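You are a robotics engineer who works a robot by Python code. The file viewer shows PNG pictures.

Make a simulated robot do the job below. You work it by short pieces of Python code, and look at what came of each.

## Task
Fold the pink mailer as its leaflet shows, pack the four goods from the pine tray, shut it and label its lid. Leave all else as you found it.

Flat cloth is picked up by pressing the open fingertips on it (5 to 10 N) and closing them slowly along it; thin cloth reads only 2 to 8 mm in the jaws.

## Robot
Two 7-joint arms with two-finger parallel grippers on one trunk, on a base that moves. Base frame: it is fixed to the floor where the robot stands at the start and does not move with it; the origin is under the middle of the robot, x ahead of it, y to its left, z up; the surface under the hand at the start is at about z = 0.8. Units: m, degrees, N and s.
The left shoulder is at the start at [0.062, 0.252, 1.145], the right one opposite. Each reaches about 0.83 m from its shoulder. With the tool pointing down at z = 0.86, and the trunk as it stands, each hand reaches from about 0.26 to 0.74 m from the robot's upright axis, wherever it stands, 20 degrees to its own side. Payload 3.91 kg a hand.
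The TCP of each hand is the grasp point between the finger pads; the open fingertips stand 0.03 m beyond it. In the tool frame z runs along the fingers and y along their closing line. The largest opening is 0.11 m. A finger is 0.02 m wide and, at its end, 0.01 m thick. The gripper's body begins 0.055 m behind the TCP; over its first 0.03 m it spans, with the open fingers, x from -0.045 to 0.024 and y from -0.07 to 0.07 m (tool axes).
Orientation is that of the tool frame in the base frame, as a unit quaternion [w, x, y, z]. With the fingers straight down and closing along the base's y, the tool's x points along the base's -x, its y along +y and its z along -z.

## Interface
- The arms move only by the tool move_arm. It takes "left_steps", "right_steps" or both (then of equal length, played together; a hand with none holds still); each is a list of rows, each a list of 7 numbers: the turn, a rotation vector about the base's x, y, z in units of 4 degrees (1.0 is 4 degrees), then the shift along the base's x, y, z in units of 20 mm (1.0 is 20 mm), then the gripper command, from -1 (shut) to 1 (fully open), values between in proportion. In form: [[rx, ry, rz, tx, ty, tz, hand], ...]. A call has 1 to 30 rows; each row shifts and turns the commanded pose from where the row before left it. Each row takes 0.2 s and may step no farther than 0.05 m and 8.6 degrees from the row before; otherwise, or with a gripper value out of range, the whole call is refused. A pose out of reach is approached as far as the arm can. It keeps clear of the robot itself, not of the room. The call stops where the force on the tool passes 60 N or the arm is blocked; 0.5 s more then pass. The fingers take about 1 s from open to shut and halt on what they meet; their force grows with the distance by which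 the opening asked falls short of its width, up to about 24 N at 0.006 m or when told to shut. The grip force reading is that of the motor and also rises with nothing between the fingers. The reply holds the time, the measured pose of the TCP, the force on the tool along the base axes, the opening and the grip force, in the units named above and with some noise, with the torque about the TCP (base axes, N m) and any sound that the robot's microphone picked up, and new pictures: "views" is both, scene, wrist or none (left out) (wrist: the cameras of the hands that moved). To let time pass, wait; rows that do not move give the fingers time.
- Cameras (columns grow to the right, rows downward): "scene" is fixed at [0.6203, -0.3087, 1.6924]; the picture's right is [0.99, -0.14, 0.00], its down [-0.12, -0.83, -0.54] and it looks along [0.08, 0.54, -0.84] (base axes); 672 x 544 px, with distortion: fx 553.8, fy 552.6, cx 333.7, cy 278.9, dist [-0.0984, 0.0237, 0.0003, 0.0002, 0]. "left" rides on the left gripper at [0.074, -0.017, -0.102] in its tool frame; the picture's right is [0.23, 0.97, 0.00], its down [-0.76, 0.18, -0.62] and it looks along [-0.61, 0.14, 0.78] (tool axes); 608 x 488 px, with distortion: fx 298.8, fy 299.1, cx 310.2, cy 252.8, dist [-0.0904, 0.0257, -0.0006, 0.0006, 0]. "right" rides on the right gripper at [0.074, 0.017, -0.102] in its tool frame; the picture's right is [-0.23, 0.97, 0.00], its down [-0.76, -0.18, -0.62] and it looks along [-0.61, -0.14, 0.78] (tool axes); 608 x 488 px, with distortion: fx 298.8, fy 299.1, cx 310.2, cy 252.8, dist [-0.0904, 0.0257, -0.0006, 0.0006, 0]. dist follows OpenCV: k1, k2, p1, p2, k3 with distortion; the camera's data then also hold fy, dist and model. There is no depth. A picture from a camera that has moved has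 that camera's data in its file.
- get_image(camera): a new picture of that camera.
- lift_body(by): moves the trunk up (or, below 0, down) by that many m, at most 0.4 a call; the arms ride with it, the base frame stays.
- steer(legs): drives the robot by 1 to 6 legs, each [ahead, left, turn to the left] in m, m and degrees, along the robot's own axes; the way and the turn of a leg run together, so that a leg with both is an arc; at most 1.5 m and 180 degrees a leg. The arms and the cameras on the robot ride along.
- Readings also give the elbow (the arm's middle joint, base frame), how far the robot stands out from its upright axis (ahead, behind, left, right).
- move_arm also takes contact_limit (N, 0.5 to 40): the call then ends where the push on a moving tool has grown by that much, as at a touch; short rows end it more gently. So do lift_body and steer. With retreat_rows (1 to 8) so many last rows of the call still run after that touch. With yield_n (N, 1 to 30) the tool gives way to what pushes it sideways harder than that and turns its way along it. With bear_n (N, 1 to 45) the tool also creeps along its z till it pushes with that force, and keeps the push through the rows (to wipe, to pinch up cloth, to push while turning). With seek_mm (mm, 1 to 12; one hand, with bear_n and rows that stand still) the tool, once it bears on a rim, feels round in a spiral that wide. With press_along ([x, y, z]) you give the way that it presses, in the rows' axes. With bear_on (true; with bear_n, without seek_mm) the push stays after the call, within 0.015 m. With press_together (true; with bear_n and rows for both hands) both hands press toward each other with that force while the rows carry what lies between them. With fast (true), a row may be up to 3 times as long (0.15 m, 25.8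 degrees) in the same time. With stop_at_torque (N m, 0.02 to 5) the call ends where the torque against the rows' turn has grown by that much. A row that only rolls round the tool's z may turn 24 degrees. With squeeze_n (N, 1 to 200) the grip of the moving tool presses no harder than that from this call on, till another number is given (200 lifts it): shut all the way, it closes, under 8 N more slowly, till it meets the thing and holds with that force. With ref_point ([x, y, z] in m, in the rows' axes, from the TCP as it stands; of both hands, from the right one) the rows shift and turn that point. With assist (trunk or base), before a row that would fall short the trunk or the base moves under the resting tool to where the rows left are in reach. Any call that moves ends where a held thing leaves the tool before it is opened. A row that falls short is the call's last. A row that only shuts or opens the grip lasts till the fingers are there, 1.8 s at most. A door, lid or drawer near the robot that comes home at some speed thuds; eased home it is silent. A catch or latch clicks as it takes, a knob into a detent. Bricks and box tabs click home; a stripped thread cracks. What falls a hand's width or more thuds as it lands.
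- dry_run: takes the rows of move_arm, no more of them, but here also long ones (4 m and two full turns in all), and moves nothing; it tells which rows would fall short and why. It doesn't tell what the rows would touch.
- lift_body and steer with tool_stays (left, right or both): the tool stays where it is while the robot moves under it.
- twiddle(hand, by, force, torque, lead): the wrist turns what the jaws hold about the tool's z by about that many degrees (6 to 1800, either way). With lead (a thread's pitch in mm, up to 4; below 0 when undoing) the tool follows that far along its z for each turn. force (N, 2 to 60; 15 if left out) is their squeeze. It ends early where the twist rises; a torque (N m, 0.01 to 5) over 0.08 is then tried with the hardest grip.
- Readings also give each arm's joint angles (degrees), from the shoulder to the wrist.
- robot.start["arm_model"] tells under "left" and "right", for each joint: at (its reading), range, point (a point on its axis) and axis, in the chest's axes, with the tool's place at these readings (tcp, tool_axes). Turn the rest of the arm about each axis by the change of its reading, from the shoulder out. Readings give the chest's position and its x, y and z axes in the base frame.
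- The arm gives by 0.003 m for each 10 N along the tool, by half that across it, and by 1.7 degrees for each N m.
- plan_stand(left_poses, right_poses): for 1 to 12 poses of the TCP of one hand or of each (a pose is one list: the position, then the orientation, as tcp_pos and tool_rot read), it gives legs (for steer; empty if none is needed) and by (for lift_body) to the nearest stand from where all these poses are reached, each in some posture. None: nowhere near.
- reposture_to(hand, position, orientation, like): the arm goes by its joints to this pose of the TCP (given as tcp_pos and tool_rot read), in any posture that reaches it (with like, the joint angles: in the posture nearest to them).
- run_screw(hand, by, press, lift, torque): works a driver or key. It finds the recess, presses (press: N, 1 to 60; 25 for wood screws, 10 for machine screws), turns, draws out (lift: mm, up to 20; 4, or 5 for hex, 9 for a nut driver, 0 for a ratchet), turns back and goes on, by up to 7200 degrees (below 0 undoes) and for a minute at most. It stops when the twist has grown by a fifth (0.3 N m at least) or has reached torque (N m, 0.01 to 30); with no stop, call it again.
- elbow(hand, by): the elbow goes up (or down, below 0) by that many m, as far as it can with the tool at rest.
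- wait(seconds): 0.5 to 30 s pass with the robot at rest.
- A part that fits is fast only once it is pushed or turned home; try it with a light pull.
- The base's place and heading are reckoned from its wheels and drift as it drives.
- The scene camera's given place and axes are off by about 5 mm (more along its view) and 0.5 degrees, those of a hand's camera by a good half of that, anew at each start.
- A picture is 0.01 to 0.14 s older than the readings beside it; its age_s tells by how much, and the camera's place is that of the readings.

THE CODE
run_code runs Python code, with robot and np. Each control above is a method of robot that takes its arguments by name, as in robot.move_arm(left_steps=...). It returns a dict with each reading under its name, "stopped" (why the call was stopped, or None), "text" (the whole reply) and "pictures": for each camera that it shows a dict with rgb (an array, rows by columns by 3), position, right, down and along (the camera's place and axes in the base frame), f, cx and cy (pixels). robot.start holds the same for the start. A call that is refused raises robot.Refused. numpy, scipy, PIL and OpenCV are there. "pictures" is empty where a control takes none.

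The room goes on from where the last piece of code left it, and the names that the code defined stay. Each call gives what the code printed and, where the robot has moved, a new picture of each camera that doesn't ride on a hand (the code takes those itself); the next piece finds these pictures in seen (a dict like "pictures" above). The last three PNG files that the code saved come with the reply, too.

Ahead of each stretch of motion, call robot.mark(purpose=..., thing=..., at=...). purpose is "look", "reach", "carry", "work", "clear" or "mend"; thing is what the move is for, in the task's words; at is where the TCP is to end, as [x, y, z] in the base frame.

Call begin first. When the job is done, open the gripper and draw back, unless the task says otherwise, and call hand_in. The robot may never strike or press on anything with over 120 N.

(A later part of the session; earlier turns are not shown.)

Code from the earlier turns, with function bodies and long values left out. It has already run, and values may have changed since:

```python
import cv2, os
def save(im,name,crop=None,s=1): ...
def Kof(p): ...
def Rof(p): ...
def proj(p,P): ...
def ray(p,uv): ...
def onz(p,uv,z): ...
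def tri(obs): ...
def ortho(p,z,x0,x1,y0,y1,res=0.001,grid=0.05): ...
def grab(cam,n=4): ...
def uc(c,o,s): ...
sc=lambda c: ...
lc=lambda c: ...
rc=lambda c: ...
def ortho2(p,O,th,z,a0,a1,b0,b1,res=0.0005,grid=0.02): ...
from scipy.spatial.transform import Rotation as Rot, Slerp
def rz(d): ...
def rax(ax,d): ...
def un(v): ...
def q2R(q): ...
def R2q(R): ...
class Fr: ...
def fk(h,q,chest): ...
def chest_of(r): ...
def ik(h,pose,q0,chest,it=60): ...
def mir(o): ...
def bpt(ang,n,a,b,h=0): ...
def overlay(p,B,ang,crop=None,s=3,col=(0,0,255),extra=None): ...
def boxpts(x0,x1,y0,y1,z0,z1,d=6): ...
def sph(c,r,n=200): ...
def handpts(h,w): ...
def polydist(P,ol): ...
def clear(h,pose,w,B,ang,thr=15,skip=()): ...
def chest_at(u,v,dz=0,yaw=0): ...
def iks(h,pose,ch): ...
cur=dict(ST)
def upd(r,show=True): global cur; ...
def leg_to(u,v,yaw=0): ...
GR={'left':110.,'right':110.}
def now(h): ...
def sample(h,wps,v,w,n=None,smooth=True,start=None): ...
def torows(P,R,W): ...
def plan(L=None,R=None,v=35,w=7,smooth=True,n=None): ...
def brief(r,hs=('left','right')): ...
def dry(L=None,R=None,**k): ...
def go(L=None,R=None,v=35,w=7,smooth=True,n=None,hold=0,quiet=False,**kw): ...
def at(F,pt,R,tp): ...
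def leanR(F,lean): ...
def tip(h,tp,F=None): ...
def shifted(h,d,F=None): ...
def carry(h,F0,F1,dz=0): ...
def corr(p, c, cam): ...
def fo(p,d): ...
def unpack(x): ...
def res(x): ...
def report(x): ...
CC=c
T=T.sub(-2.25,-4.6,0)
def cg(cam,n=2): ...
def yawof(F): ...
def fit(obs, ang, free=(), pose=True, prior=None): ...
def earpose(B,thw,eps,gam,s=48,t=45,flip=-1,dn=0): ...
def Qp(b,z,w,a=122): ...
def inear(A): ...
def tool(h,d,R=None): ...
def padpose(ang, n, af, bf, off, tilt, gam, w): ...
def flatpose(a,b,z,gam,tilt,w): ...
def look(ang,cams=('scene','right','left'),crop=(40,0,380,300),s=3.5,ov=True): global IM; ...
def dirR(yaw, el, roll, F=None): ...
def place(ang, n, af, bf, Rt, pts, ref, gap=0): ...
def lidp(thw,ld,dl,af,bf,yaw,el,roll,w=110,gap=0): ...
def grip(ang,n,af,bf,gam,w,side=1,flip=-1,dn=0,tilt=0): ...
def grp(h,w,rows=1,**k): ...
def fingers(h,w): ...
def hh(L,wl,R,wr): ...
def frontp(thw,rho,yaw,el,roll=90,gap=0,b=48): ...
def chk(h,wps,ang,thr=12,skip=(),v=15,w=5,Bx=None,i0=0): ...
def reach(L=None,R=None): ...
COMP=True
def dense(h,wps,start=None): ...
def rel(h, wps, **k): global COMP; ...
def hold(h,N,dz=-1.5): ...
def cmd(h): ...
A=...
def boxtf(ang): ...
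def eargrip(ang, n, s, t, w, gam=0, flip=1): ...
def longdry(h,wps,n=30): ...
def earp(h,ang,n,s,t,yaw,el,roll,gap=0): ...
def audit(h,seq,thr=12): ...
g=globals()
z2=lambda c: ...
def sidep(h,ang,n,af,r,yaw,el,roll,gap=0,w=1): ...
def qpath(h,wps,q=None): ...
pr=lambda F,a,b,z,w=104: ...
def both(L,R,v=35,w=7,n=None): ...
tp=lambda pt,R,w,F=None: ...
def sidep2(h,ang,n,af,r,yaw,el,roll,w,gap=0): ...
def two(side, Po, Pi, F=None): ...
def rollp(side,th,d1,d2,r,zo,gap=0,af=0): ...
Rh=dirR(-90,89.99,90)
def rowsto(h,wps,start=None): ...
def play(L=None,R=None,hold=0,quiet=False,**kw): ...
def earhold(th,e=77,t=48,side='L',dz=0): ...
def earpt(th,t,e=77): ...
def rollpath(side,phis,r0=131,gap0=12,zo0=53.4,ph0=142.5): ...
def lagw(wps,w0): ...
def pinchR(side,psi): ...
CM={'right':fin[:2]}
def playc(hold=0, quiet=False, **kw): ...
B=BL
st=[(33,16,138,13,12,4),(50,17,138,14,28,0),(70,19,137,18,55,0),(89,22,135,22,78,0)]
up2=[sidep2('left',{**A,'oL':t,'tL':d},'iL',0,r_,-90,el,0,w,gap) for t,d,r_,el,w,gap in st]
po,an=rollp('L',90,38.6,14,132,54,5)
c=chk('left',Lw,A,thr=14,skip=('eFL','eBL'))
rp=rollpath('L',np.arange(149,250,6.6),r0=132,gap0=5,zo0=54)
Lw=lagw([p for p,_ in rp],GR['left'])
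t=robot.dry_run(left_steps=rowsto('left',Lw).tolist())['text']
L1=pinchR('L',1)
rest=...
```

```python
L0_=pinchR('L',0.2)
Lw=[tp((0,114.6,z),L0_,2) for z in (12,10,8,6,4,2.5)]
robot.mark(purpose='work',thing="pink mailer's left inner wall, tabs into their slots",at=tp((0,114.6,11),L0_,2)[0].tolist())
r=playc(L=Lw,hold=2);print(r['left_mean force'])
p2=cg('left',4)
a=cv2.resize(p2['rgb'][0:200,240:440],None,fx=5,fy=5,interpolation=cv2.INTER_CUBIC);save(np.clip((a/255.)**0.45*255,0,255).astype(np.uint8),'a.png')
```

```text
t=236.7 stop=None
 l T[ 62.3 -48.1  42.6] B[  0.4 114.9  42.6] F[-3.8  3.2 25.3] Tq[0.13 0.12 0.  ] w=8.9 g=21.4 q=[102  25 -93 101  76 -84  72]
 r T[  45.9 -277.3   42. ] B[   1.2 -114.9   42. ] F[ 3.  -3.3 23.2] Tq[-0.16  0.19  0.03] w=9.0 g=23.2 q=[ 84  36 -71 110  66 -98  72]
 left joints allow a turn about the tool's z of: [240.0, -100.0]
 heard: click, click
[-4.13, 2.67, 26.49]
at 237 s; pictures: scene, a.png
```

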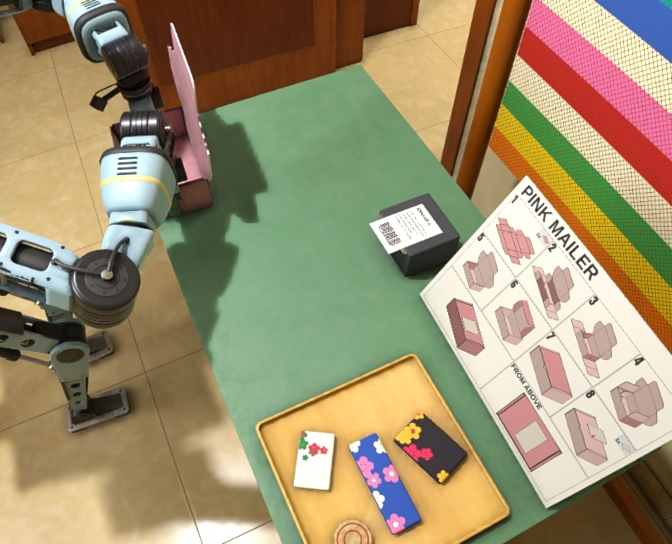

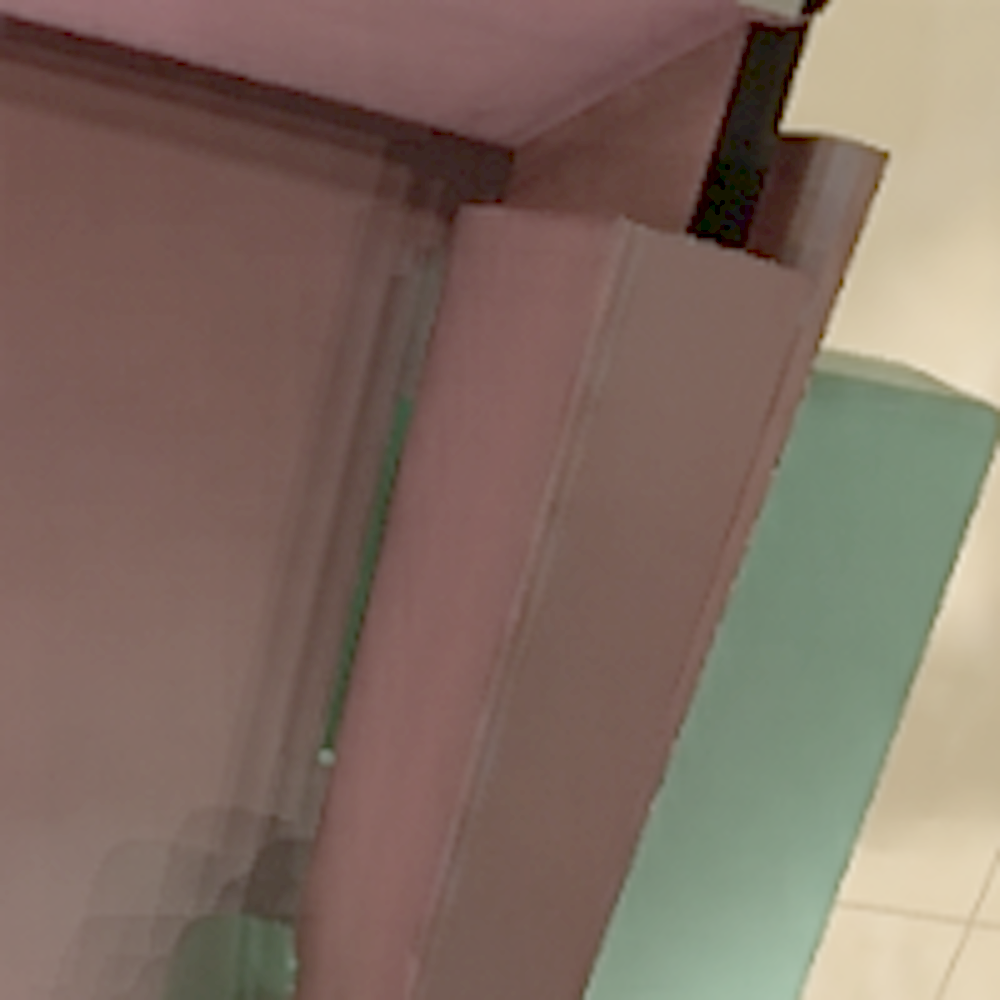

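```python
print(CC)
print(T.inv(np.array([0,0,0.8])), robot.start['stands out'], robot.start['trunk travel left (down, up)'])
p=cg('scene',8)
save(p['rgb'],'a.png',(240,340,540,544),4)
save(p['rgb'],'b.png',(350,175,480,295),8)
SC0=p
```

```text
{'scene': array([-0.316, -4.842, 12.369, -0.156, -0.057, -0.296]), 'left': array([ 2.154, -0.392,  7.058,  0.   ,  0.018,  0.517]), 'right': array([ 0.484, -0.706, -0.338, -0.451,  0.154, -0.057])}
[-471.762 -600.886    0.   ] [0.512, 0.288, 0.653, 0.321] [-0.408, 0.106]
at 237 s; pictures: a.png, b.png
```

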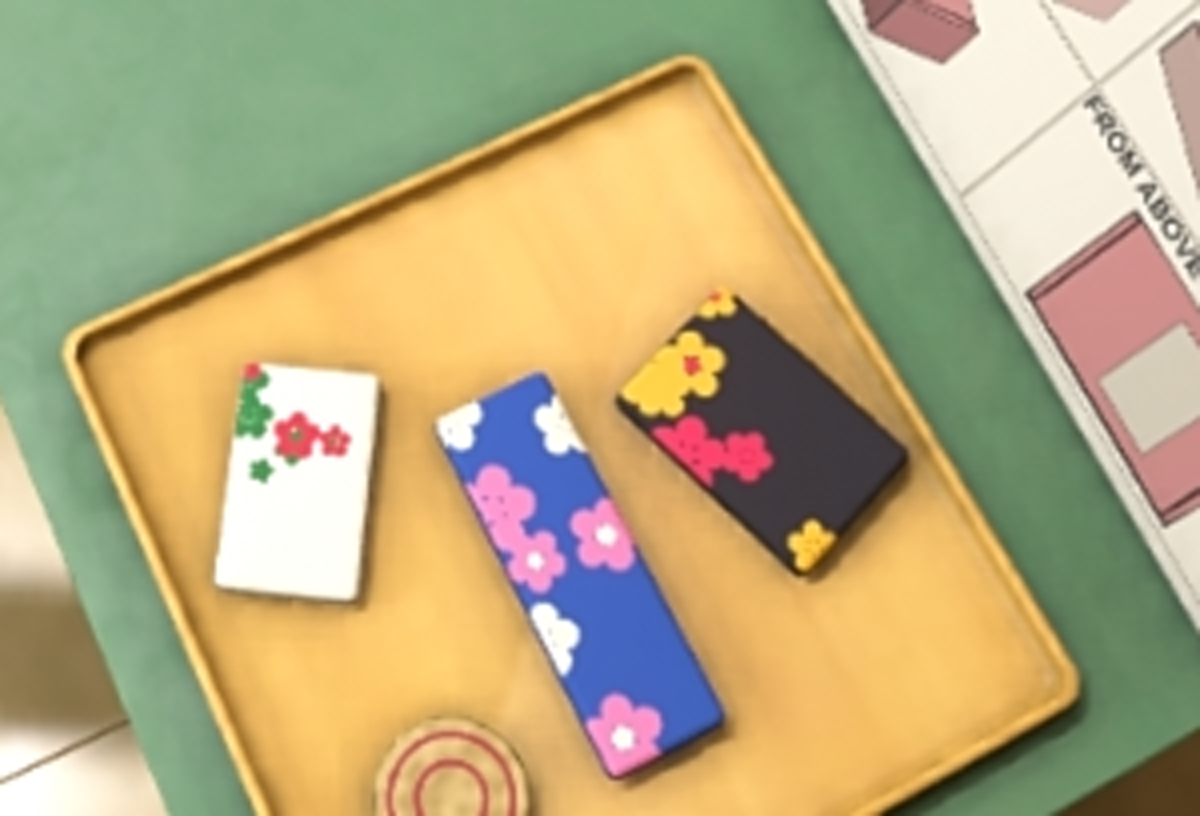

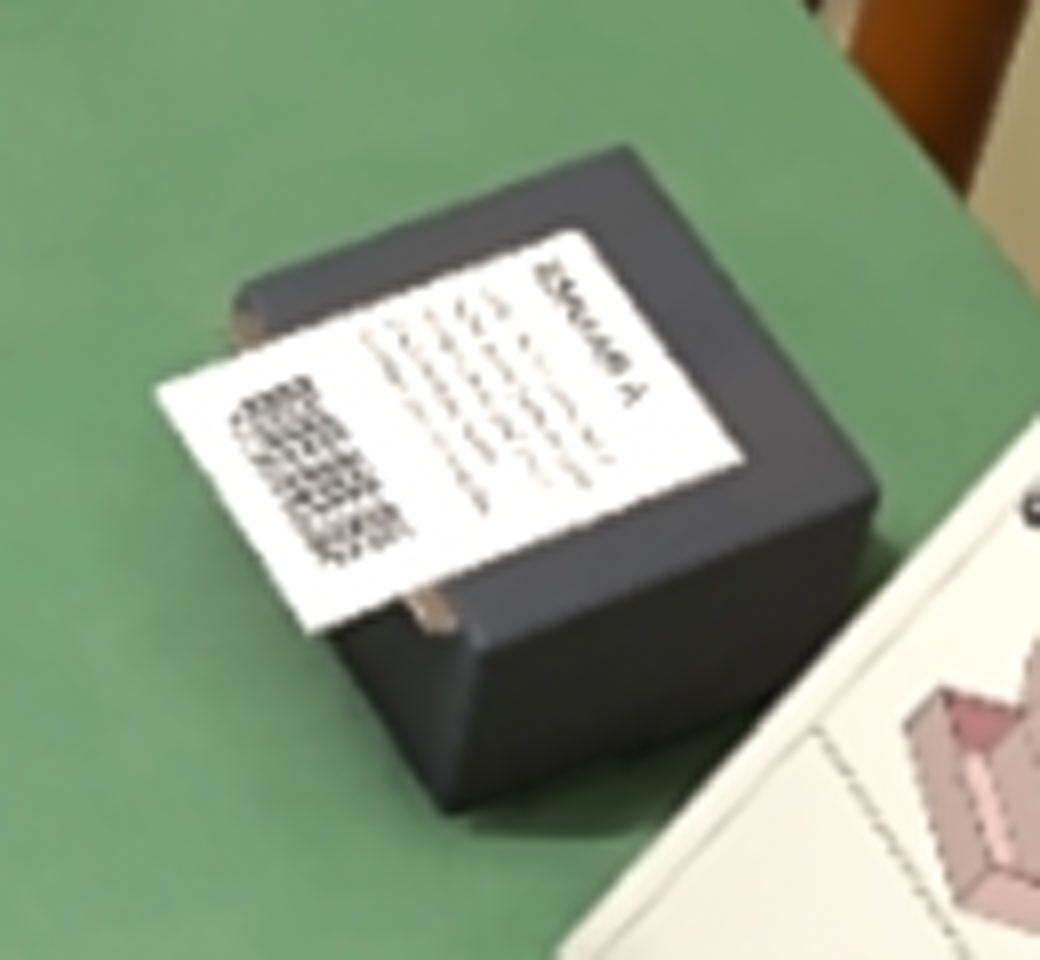

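```python
sp=robot.start['pictures'];print(sp.keys())
for k in ('right','left'):
    if k in sp: save(sp[k]['rgb'],k+'.png',None,2);print(k,T.inv(sp[k]['position']))
print([k for k,v in g.items() if isinstance(v,dict) and 'rgb' in v and 'position' in v])
for k,v in list(g.items()):
    if isinstance(v,dict) and 'rgb' in v and 'position' in v: print(k,T.inv(v['position']).round(),(T.R.T@v['along']).round(2))
```

```text
dict_keys(['scene', 'right', 'left'])
right [ -86.981 -680.79   345.   ]
left [-163.522 -312.319  251.9  ]
['p', 'S0', 'L0', 'S1', 'R2', 'L2', 'R3', 'S2', 'L3', 'p2', 'IM1', 'SC0']
p [   31. -1072.   885.] [ 0.23  0.49 -0.84]
S0 [   27. -1082.   892.] [ 0.23  0.49 -0.84]
L0 [-164. -312.  252.] [ 0.62 -0.05 -0.78]
S1 [   27. -1082.   892.] [ 0.23  0.49 -0.84]
R2 [  86. -314.   75.] [ 0.98  0.01 -0.21]
L2 [132. 194. 122.] [ 0.68 -0.61 -0.41]
R3 [ -79. -148.   62.] [ 0.95 -0.23 -0.19]
S2 [   27. -1082.   892.] [ 0.23  0.49 -0.84]
L3 [132. 194. 122.] [ 0.68 -0.61 -0.41]
p2 [-11. -56. 140.] [ 0.62  0.09 -0.78]
IM1 [ 54. 174.  43.] [ 0.3  -0.95  0.13]
SC0 [   31. -1072.   885.] [ 0.23  0.49 -0.84]
at 237 s; pictures: right.png, left.png
```

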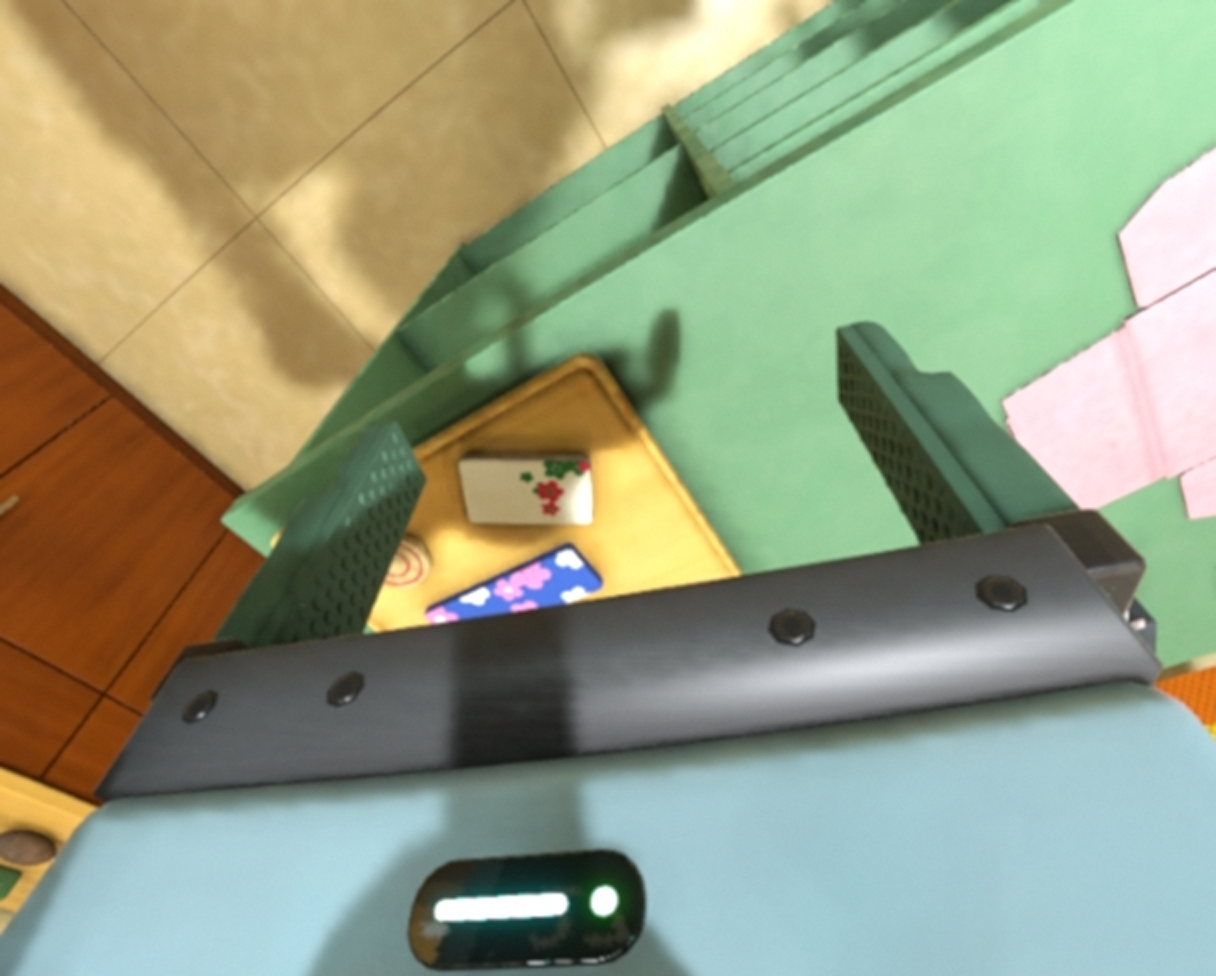

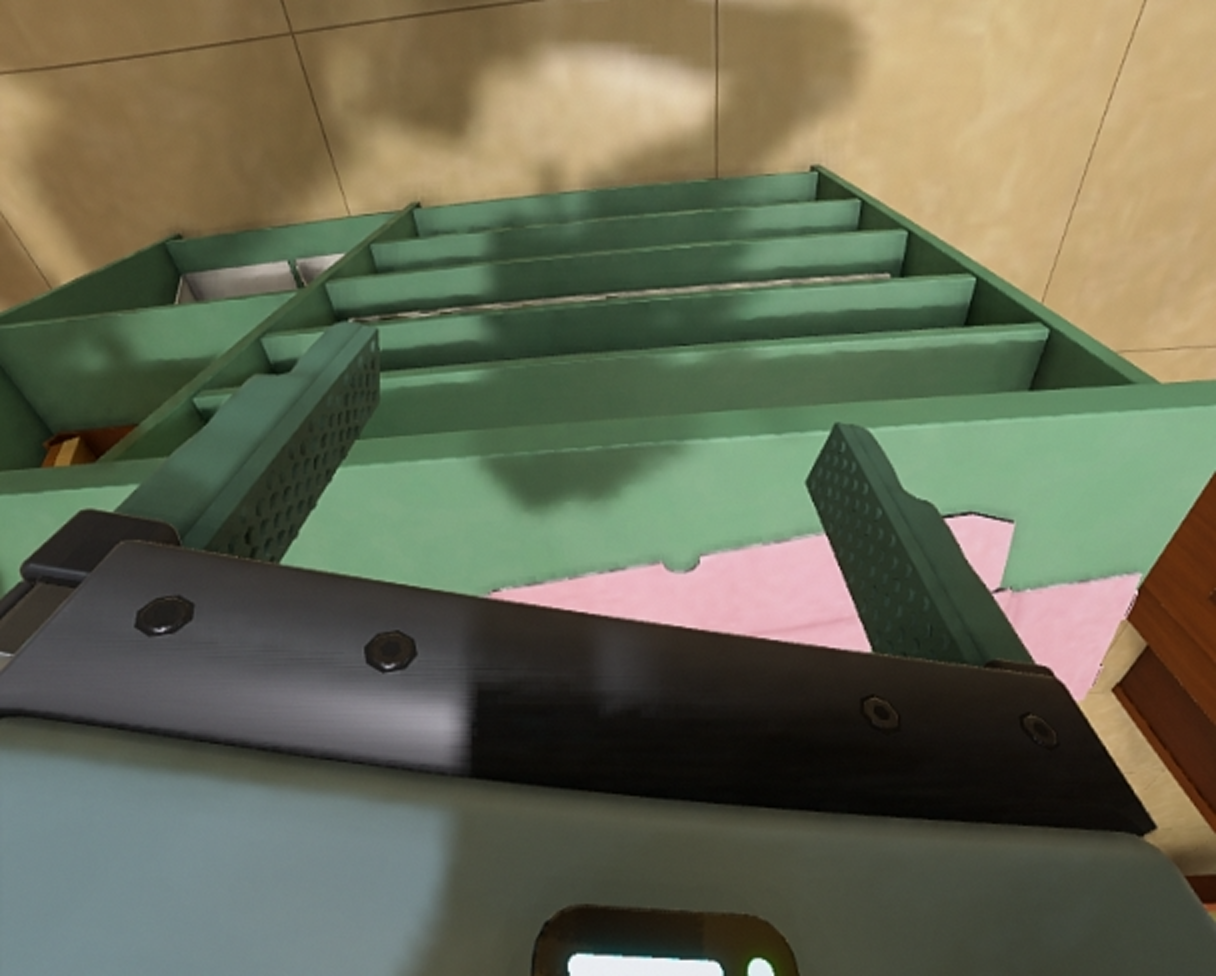

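```python
pr0=corr(sp['right'],CC['right'],'right')
save(pr0['rgb'],'a.png',(170,165,330,325),6)
sc4=lambda c:uc(c,(240,340),4)
r2=lambda c:uc(c,(0,0),2)
pairs={'white1':((247,363),(589,459)),'white2':((378,373),(592,523)),'white3':((357,597),(470,523)),'white4':((216,584),(459,459)),
'blue1':((436,418),(570,544)),'blue2':((541,372),(603,582)),'blue3':((611,775),(426,608)),'round':((451,796),(400,566)),'traycorner':((68,345),(586,355))}
for k,(a,b) in pairs.items():
    o=tri([(SC0,sc4(a)),(pr0,r2(b))]);print(k,T.inv(o[0] if isinstance(o,tuple) else o).round(1),o[1:] if isinstance(o,tuple) else '')
```

```text
white1 [  98.3 -810.5   18.2] ([array([-0.8,  1.4]), array([1.7, 0.9])],)
white2 [ 143.6 -837.    21.7] ([array([-0.6,  1.2]), array([1.4, 0.7])],)
white3 [  99.  -911.9   22.5] ([array([-1. ,  1.4]), array([1.6, 0.9])],)
white4 [  53.1 -884.2   19.8] ([array([-1. ,  1.2]), array([1.6, 0.9])],)
blue1 [ 155.9 -863.    18.8] ([array([-1. ,  1.9]), array([2., 1.])],)
blue2 [ 202.4 -863.7   18.4] ([array([-0.6,  1.4]), array([1.5, 0.7])],)
blue3 [  156.1 -1008.5    16.6] ([array([-1. ,  1.5]), array([1.5, 0.7])],)
round [ 102.7 -988.8   21.6] ([array([ 0.2, -0.4]), array([-0.3, -0.2])],)
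traycorner [  36.  -772.9   16.2] ([array([-1.1,  1.5]), array([2.1, 1.3])],)
at 237 s; pictures: a.png
```

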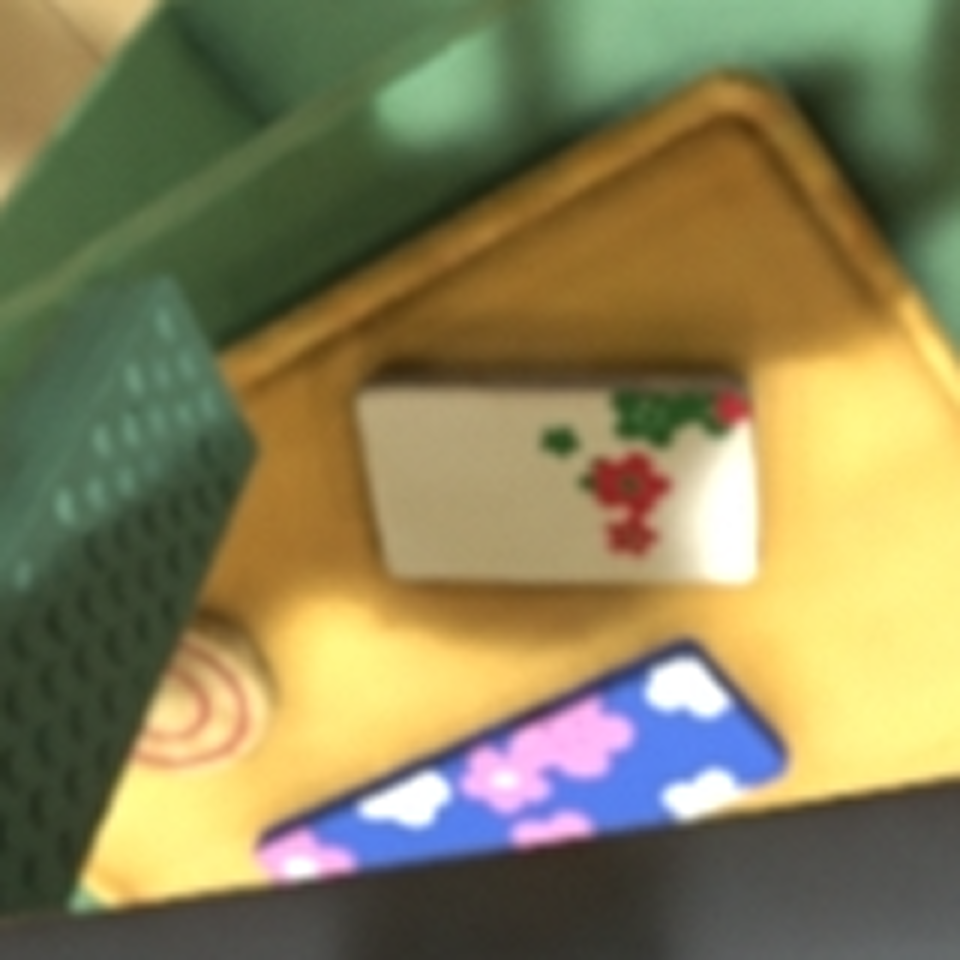

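```python
for c in ((2,283),(120,385),(240,490)):
    print('cabinet foot',T.inv(onz(pr0,r2(c),0)[0]).round())
def top(cs,z): return np.array([T.inv(onz(SC0,sc4(c),0.8+z/1000)[0]) for c in cs])
GD={'white':top([(245,362),(381,373),(359,600),(214,585)],21),'blue':top([(433,417),(543,370),(725,718),(610,779)],19),'black':top([(614,398),(728,286),(910,453),(799,575)],21)}
for k,c in GD.items():
    e1=(c[1]-c[0]+c[2]-c[3])/2;e2=(c[3]-c[0]+c[2]-c[1])/2
    print(k,c.mean(0).round(1),np.linalg.norm(e1).round(1),np.linalg.norm(e2).round(1),np.degrees(np.arctan2(e1[1],e1[0])).round(1),(np.degrees(np.arctan2(e2[1],e2[0]))+90).round(1))
print(top([(451,796),(374,796),(531,796),(451,716)],22).round(1))
print('tray',top([(62,340),(700,52),(1088,690)],18).round())
sc8=lambda c:uc(c,(350,175),8)
for z in (80,90,100):
    print(z,np.array([T.inv(onz(SC0,sc8(c),0.8+z/1000)[0]) for c in ((153,390),(580,230),(745,460),(312,634),(480,650))]).round()[:,:2].tolist())
print('foot',T.inv(onz(SC0,sc8((453,815)),0.8)[0]).round())
```

```text
cabinet foot [ -416. -1927.  -800.]
cabinet foot [ -153. -1933.  -800.]
cabinet foot [  185. -1941.  -800.]
white [ 100.5 -860.    21. ] 54.5 87.6 -30.3 -31.0
blue [ 181.4 -934.6   19. ] 48.0 147.4 -0.8 -0.1
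black [ 272.2 -919.3   21. ] 66.6 95.7 18.3 18.8
[[  102.1  -989.1    22. ]
 [   76.9  -977.2    22. ]
 [  128.2 -1001.5    22. ]
 [  114.3  -964.1    22. ]]
tray [[   37.  -769.    18.]
 [  331.  -767.    18.]
 [  333. -1060.    18.]]
80 [[363.0, -524.0], [477.0, -524.0], [476.0, -600.0], [363.0, -601.0], [395.0, -621.0]]
90 [[359.0, -531.0], [471.0, -531.0], [471.0, -606.0], [359.0, -607.0], [390.0, -626.0]]
100 [[354.0, -538.0], [466.0, -538.0], [465.0, -612.0], [355.0, -613.0], [386.0, -632.0]]
foot [ 401. -615.    0.]
at 237 s; pictures: none, as the robot has not moved
```

```python
_cmd0=cmd
def cmd(h): return CM[h] if CM.get(h) is not None else _cmd0(h)
_go0=go
def go(L=None,R=None,**k):
    r=_go0(L=L,R=R,**k)
    for h,x in (('left',L),('right',R)):
        if x: CM[h]=None if (r['stopped'] or not COMP or any(q in k for q in ('bear_n','yield_n'))) else tuple(x[-1][:2])
    return r
print([(B.inv(CM[h][0]).round(1),B.inv(_cmd0(h)[0]).round(1)) for h in ('left','right')])
Bh=T.sub(112,-75,0)
def mix(F0,F1,f): 
    a=T.inv(F0.o);b=T.inv(F1.o);return T.sub(*(a+(b-a)*f)[:2],yawof(F0)+(yawof(F1)-yawof(F0))*f)
W={h:[(*carry(h,B,B,1),2),(*carry(h,B,mix(B,Bh,0.12),14),2),(*carry(h,B,Bh,22),2)] for h in ('left','right')}
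rel0={h:(B.inv(now(h)[0]),B.R.T@now(h)[1]) for h in W}
if reach(L=W['left'],R=W['right']):
    robot.mark(purpose='carry',thing="pink mailer",at=(W['right'][-1][0]+T.R@np.array([0,-.51,-.022])).tolist())
    r=go(L=W['left'],R=W['right'],v=16,w=5)
    print(leg_to(-405,-640))
```

```text
[(array([  0. , 114.7,  32.5]), array([  1.2, 114.1,  32.5])), (array([   0.1, -115.6,   33.5]), array([   0.6, -114.2,   32.7]))]
every row is in reach
t=239.1 stop=None
 l T[112.3  41.3  62.3] B[ 43.5 207.8  62.3] F[ 0.3  2.7 -0.2] Tq[ 0.01 -0.1   0.01] w=8.9 g=21.8 q=[104  36 -91  97  80 -84  62]
 r T[ 113.3 -189.    63.1] B[ 61.8 -21.9  63.1] F[ 1.4 -2.6 -0.7] Tq[-0.06  0.12  0.06] w=9.0 g=23.5 q=[ 91  18 -71  88  65 -99  64]
 left joints allow a turn about the tool's z of: [230.0, -110.0]
 right joints allow a turn about the tool's z of: [120.0, -240.0]
[-0.0006225980484059613, -0.5166155131089761, 0.3999999999999986]
at 239 s; pictures: scene
```

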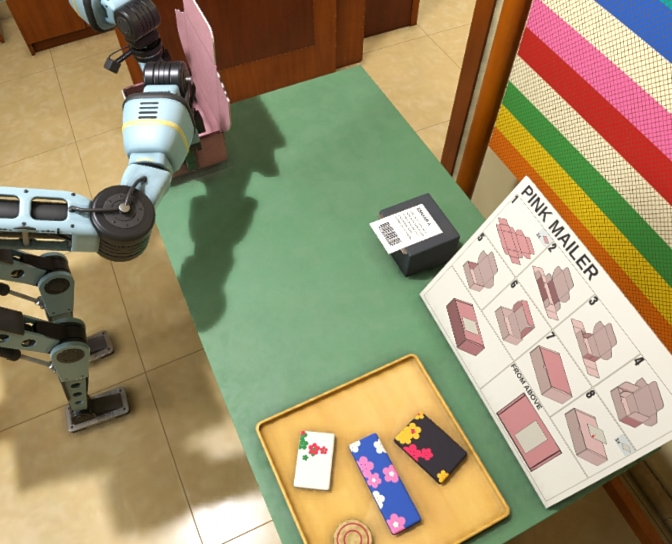

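```python
robot.mark(purpose='carry',thing="pink mailer",at=(now('right')[0]+T.R@np.array([0,-.505,-.02])).tolist())
r=upd(robot.steer(legs=[[0.0,-0.505,0.3]]),False);CM={};brief(r);print(cur['robot x, y, heading'])
def Bfromhands():
    pl,prr=T.inv(now('left')[0]),T.inv(now('right')[0]);d=pl-prr;yaw=np.degrees(np.arctan2(-d[0],d[1]));d0=rel0['left'][0]-rel0['right'][0];yaw-=np.degrees(np.arctan2(-d0[0],d0[1]))
    m=(pl+prr)/2-rz(yaw)@((rel0['left'][0]+rel0['right'][0])/2);return T.sub(m[0],m[1],yaw),m[2]
Bn,hz=Bfromhands();print(T.inv(Bn.o),yawof(Bn),hz)
```

```text
t=244.1 stop=None
 l T[ 112.9 -473.6   62.8] B[  82.7 -305.7   62.8] F[-0.   2.6  0. ] Tq[ 0.07 -0.12  0.01] w=8.9 g=21.6 q=[104  36 -91  96  80 -84  61]
 r T[ 114.  -702.5   61.3] B[ 101.  -533.9   61.3] F[-0.5 -2.9 -0.4] Tq[-0.03  0.15  0.06] w=9.0 g=23.7 q=[ 91  18 -71  88  65 -99  64]
[0.0789, -0.0134, 17.7]
[ 112.628 -588.04     0.   ] 0.06475241385205521 19.749999999999986
at 244 s; pictures: scene
```

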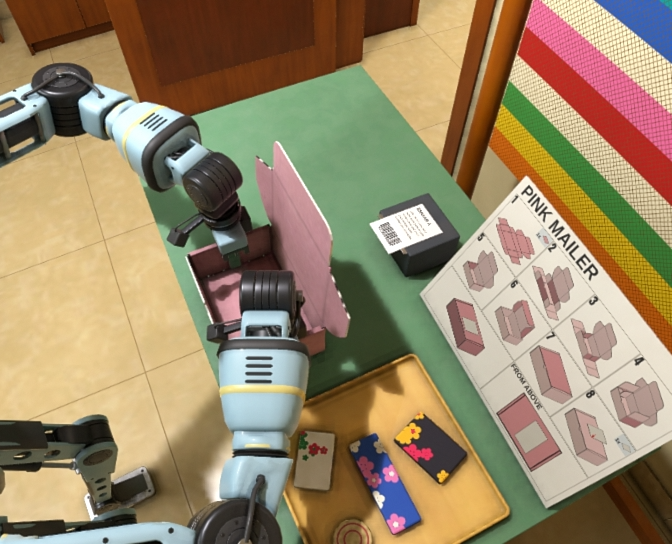

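```python
B=Bn;Bd=T.sub(112,-578,0)
W={h:[(*carry(h,Bn,mix(Bn,Bd,0.8),-10),2),(*carry(h,Bn,Bd,-19.5),2),(*carry(h,Bn,Bd,-21),2)] for h in ('left','right')}
robot.mark(purpose='carry',thing="pink mailer",at=W['right'][-1][0].tolist())
r=go(L=W['left'],R=W['right'],n=5,hold=1)
B,hz=Bfromhands();print(T.inv(B.o),yawof(B),hz)
robot.mark(purpose='clear',thing="pink mailer",at=shifted('right',(0,0,85))[0].tolist())
W={h:[(*shifted(h,(0,0,0.5)),24)] for h in ('left','right')}
r=go(L=W['left'],R=W['right'],n=1,hold=1)
A.update(oL=90,tL=90,iL=90,oR=90,tR=90,iR=90,eFL=90,eBL=90,eFR=90,eBR=90,F=85.3,B=85.5)
look(A,crop=(150,120,400,380),s=4)
```

```text
t=245.7 stop=None
 l T[ 111.2 -462.4   42.6] B[ -1.3 125.7  42.6] F[0.7 1.8 4.7] Tq[0.05 0.33 0.04] w=8.9 g=21.2 q=[102  37 -91  96  78 -82  60]
 r T[ 112.2 -692.4   42.6] B[  -0.5 -104.4   42.6] F[ 0.8 -1.1  5. ] Tq[-0.04  0.37 -0.01] w=9.0 g=23.9 q=[ 89  16 -72  86  63 -97  64]
 left joints allow a turn about the tool's z of: [230.0, -110.0]
 right joints allow a turn about the tool's z of: [120.0, -240.0]
[ 110.904 -577.378    0.   ] 0.052253481879510844 0.3000000000000256
t=246.8 stop=None
 l T[ 109.8 -461.5   44.7] B[ -1.  115.9  44.7] F[-0.5  0.1 -0.1] Tq[-0.02  0.02 -0.03] w=24.1 g=0.0 q=[102  37 -91  97  78 -82  60]
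 r T[ 110.5 -691.6   44.1] B[  -0.5 -114.2   44.1] F[-0.9 -0.1 -0.7] Tq[0.02 0.03 0.01] w=24.3 g=0.1 q=[ 89  16 -72  87  64 -97  65]
 left joints allow a turn about the tool's z of: [230.0, -110.0]
 right joints allow a turn about the tool's z of: [120.0, -240.0]
at 247 s; pictures: scene, scene.png, right.png, left.png
```

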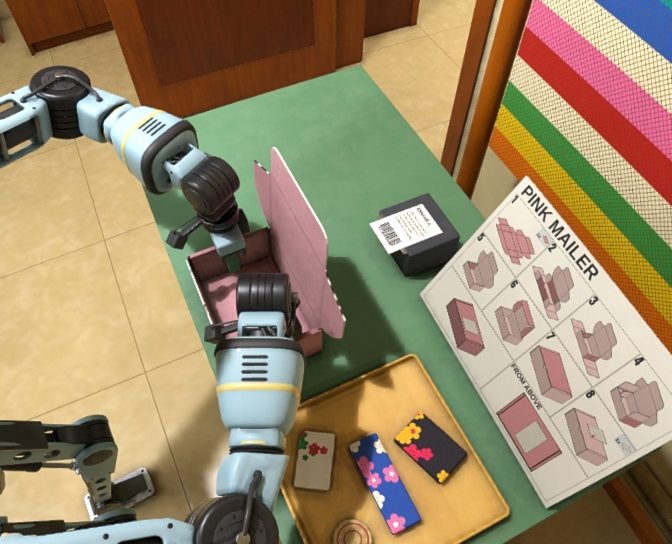

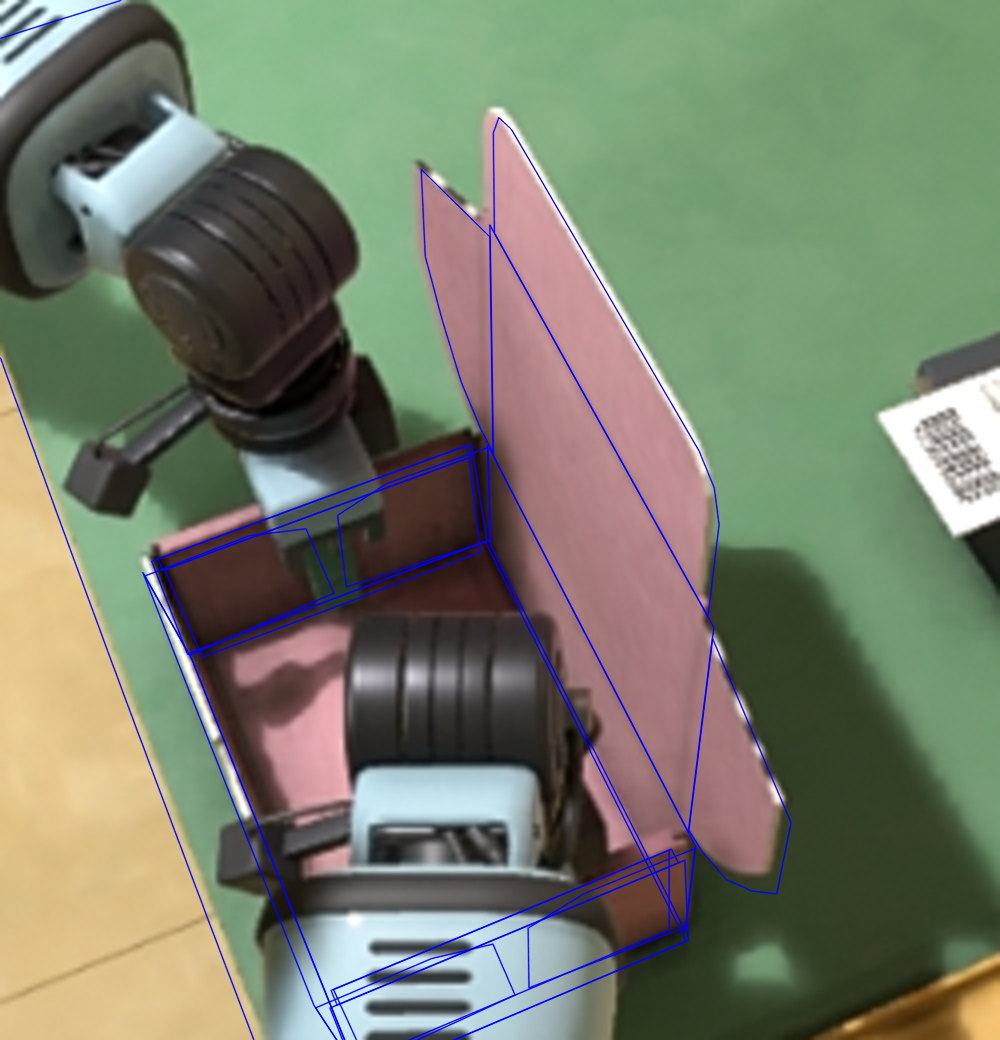

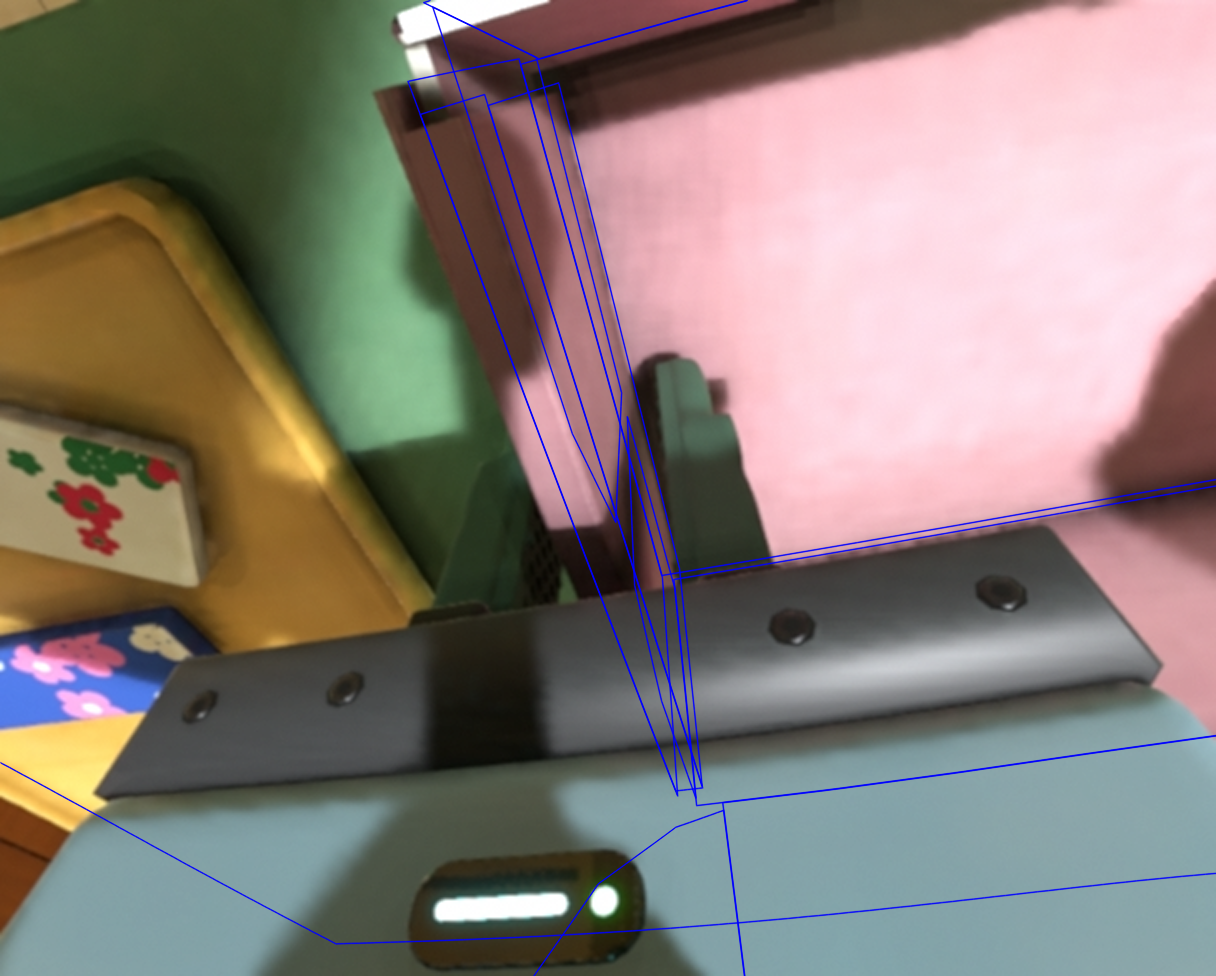

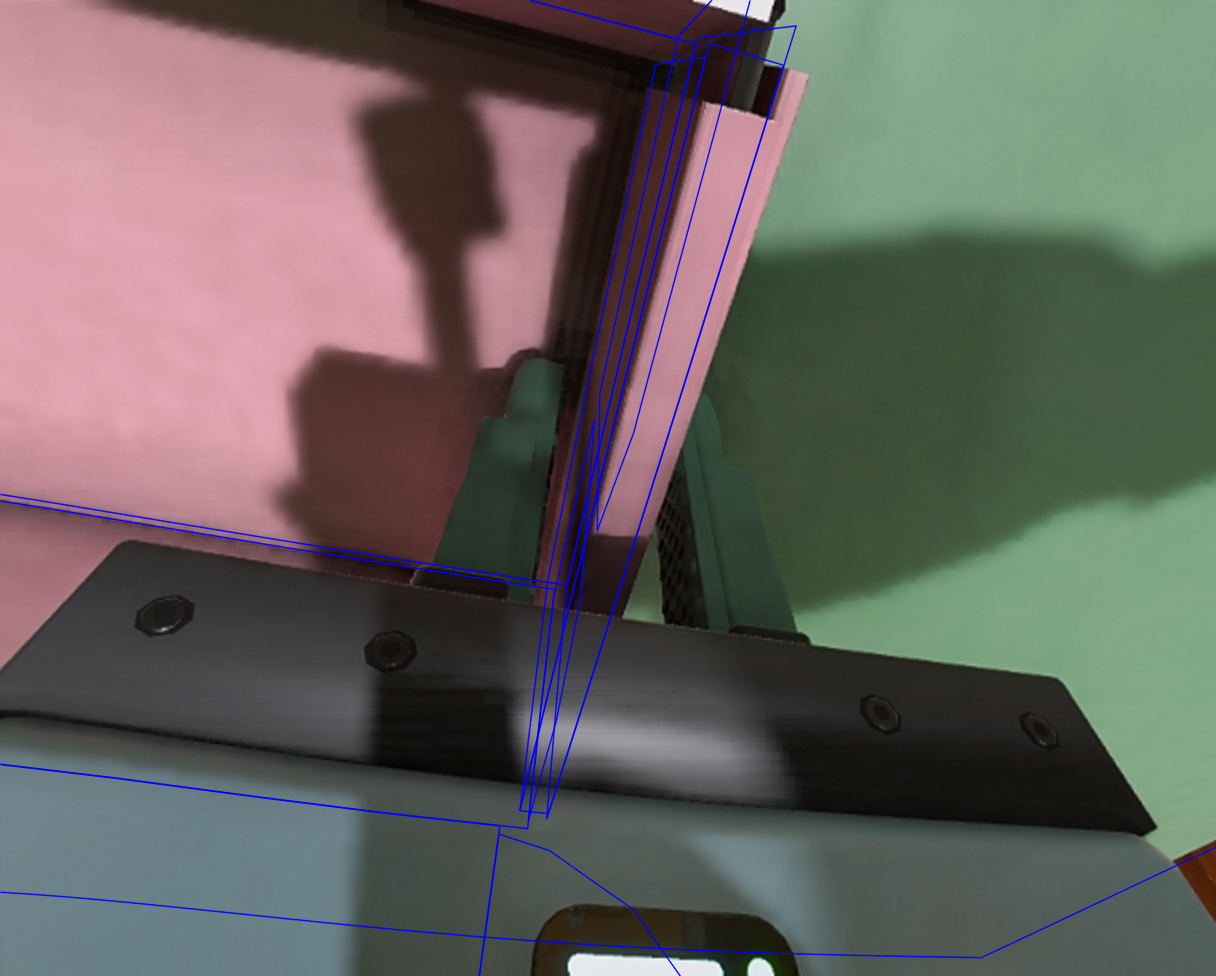

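```python
def flapg(side,an,w,gam=55,flip=1,l=112,h=47,back=0):
    sb=1 if side=='L' else -1
    P,R,w=grip(an,'d'+side,152+l,sb*(106.9+h),gam,w,side=sb,flip=flip);return (P-R[:,2]*back/1000,R,w)
A['dR']=0
for side,h in (('L','left'),('R','right')):
  for gam in (55,40):
    for flip in (1,-1):
        q=cur[h+'_joint angles'];print(side,gam,flip,'cam',(B.R.T@flapg(side,A,3,gam,flip)[1][:,0]).round(2))
        for d,l in ((0,0),(50,0),(96,0),(94,25),(92,50)):
            an={**A,'dL':d,'dR':d,'lid':l};po=flapg(side,an,3,gam,flip)
            q,e=ik(h,po,q,chest_of(cur),100)
            print('   ',d,l,np.round(q).astype(int),round(e),{k:v for k,v in clear(h,po,3,B,an,12).items() if not k.endswith(':d'+side)})
```

```text
L 55 1 cam [ 0.11 -0.82  0.57]
    0 0 [107  40 -74  69 113 -83 120] 0 {}
    50 0 [  68   14   -9  105   42 -113  170] 0 {}
    96 0 [  63  -23    1  111  -31 -114  172] 13 {}
    94 25 [ 36 -23  -7 132 -24 -86 172] 10 {}
    92 50 [ 11 -23  -7 132 -10 -37 166] 1 {}
L 55 -1 cam [-0.11  0.82 -0.57]
    0 0 [106  40 -72  69 112 -84 -60] 0 {}
    50 0 [108  52 -79 105  82 -65  15] 0 {}
    96 0 [116  39 -89 111  61 -86  79] 0 {}
    94 25 [107  44 -95 132  22 -88  96] 0 {}
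    92 50 [ 80  46 -94 132 -29 -90  96] 0 {}
L 40 1 cam [ 0.11 -0.64  0.76]
    0 0 [ 99  42 -65  68 120 -81 114] 0 {}
    50 0 [  59    8    1  112   39 -104  162] 0 {}
    96 0 [ 53 -23  -3 119 -29 -99 172] 18 {}
    94 25 [ 26 -23  -8 133 -21 -62 172] 9 {}
    92 50 [  8 -23  -4 126  16 -14 143] 1 {'body:F': 1, 'body:eFL': 2, 'body:oL': 8, 'body:tL': 11, 'body:iL': 11}
L 40 -1 cam [-0.11  0.64 -0.76]
    0 0 [ 97  41 -62  68 118 -82 -65] 0 {}
    50 0 [ 98  58 -71 112  73 -51  17] 0 {}
    96 0 [105  40 -81 119  39 -90  82] 0 {}
    94 25 [ 91  44 -88 133  -4 -92  91] 0 {}
    92 50 [ 67  44 -87 126 -52 -85  97] 0 {}
R 55 1 cam [-0.05 -0.82 -0.57]
    0 0 [101  25 -63  70  99 -84 -47] 0 {}
    50 0 [104  33 -73 102  70 -73  28] 0 {}
    96 0 [117  18 -89  99  61 -90  87] 0 {}
    94 25 [ 115   19 -103  119   30  -95  108] 0 {}
    92 50 [  88   21 -101  121  -22 -104   97] 0 {}
R 55 -1 cam [0.05 0.82 0.57]
    0 0 [ 97  23 -55  70  93 -89 133] 0 {}
    50 0 [  67  -11   -9  102   15 -115  164] 7 {}
    96 0 [  62  -23   -9  100  -39 -111  172] 131 {}
    94 25 [ 33 -23 -23 120 -42 -80 172] 124 {}
    92 50 [  6 -23 -22 121 -38 -27 172] 107 {}
R 40 1 cam [-0.07 -0.64 -0.76]
    0 0 [ 93  27 -54  71 104 -79 -53] 0 {}
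    50 0 [ 91  36 -63 110  56 -64  29] 0 {}
    96 0 [106  18 -83 107  36 -98  87] 0 {}
    94 25 [  98   20  -95  121    0 -103   97] 0 {}
    92 50 [ 69  21 -89 114 -52 -92  88] 0 {}
R 40 -1 cam [0.07 0.64 0.76]
    0 0 [ 89  24 -45  71  98 -84 128] 0 {}
    50 0 [  59  -14   -4  110   16 -104  159] 0 {}
    96 0 [ 52 -23 -15 108 -41 -96 172] 134 {}
    94 25 [ 22 -23 -24 121 -45 -55 172] 134 {}
    92 50 [  3 -23 -17 115  -3  -2 145] 85 {'body:F': 1, 'body:eFR': 2, 'body:oR': 8, 'body:tR': 11, 'body:iR': 11}
at 247 s; pictures: none, as the robot has not moved
```

```python
def vert(yawy,lean=0,F=None):
    # fingers down; yawy: turn (deg, counter-clockwise) from the pose with the camera toward the front
    F=F or T;Rz=rz(yawy);l=np.radians(lean);return F.rot(Rz@np.array([np.sin(l),0,-np.cos(l)]),Rz@np.array([0,1.,0]))
Lwait=flapg('L',A,30,55,-1,back=58)
Rl=now('left')[1]
def slerpR(R0,R1,f): return Slerp([0,1],Rot.from_matrix(np.array([R0,R1])))([f]).as_matrix()[0]
Lw=[tp((-1,115.5,55),Rl,24),tp((-1,117,98),Rl,24),tp((25,160,175),slerpR(Rl,Lwait[1],0.5),28),Lwait]
Rr=now('right')[1]
Rw=[tp((-0.5,-114.5,55),Rr,24),tp((-0.5,-116,98),Rr,24),tp((104,-775,100),vert(32),55,T),tp((100.5,-865,62),vert(59.4),76,T)]
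c1=chk('left',Lw,A,thr=12,i0=4);c2=chk('right',Rw,A,thr=12,i0=4)
print(reach(L=Lw,R=Rw))
```

```text
left 29 {'f+:oL': (10, 4), 'f+:tL': (10, 4), 'f-:eBL': (10, 4), 'f-:eFL': (10, 4), 'f-:tL': (7, 4), 'f-:iL': (7, 4), 'f+:dL': (5, 24)}
right 23 {'f+:eBR': (11, 4), 'f+:eFR': (11, 4), 'f+:tR': (8, 4), 'f+:iR': (8, 4), 'f-:oR': (9, 4), 'f-:tR': (9, 4)}
every row is in reach
True
at 247 s; pictures: scene
```

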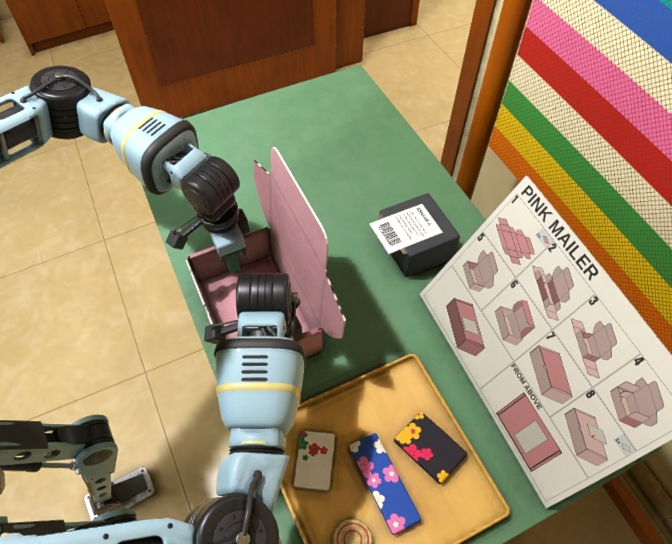

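```python
Lwait=flapg('L',A,30,55,-1,back=70)
Lw=[tp((-1,115.5,55),Rl,24),tp((-1,117,98),Rl,24),tp((25,168,185),slerpR(Rl,Lwait[1],0.6),28),Lwait]
c1=chk('left',Lw,A,thr=14,i0=7)
if all(v[0]>=10 for v in c1.values()) and reach(L=Lw,R=Rw):
    robot.mark(purpose='reach',thing="white box on the pine tray",at=Rw[-1][0].tolist())
    r=go(L=Lw,R=Rw,v=28,w=7.5)
    look(A,crop=(150,120,400,380),s=4)
```

```text
left 29 {'f+:dL': (14, 24)}
every row is in reach
t=251.4 stop=None
 l T[ 200.2 -383.   249.2] B[ 89.4 194.3 249.2] F[-0.6  0.8  0.3] Tq[-0.01  0.01  0.03] w=29.3 g=0.0 q=[109  43 -67  69 111 -91 -56]
 r T[  98.3 -863.9   92.8] B[ -12.8 -286.5   92.8] F[-0.1  0.   0.1] Tq[-0.02 -0.03 -0.01] w=76.0 g=0.1 q=[ 96  44 -74 102  76 -95  -3]
 left joints allow a turn about the tool's z of: [110.0, -240.0]
 right joints allow a turn about the tool's z of: [180.0, -170.0]
at 251 s; pictures: scene, scene.png, right.png, left.png
```

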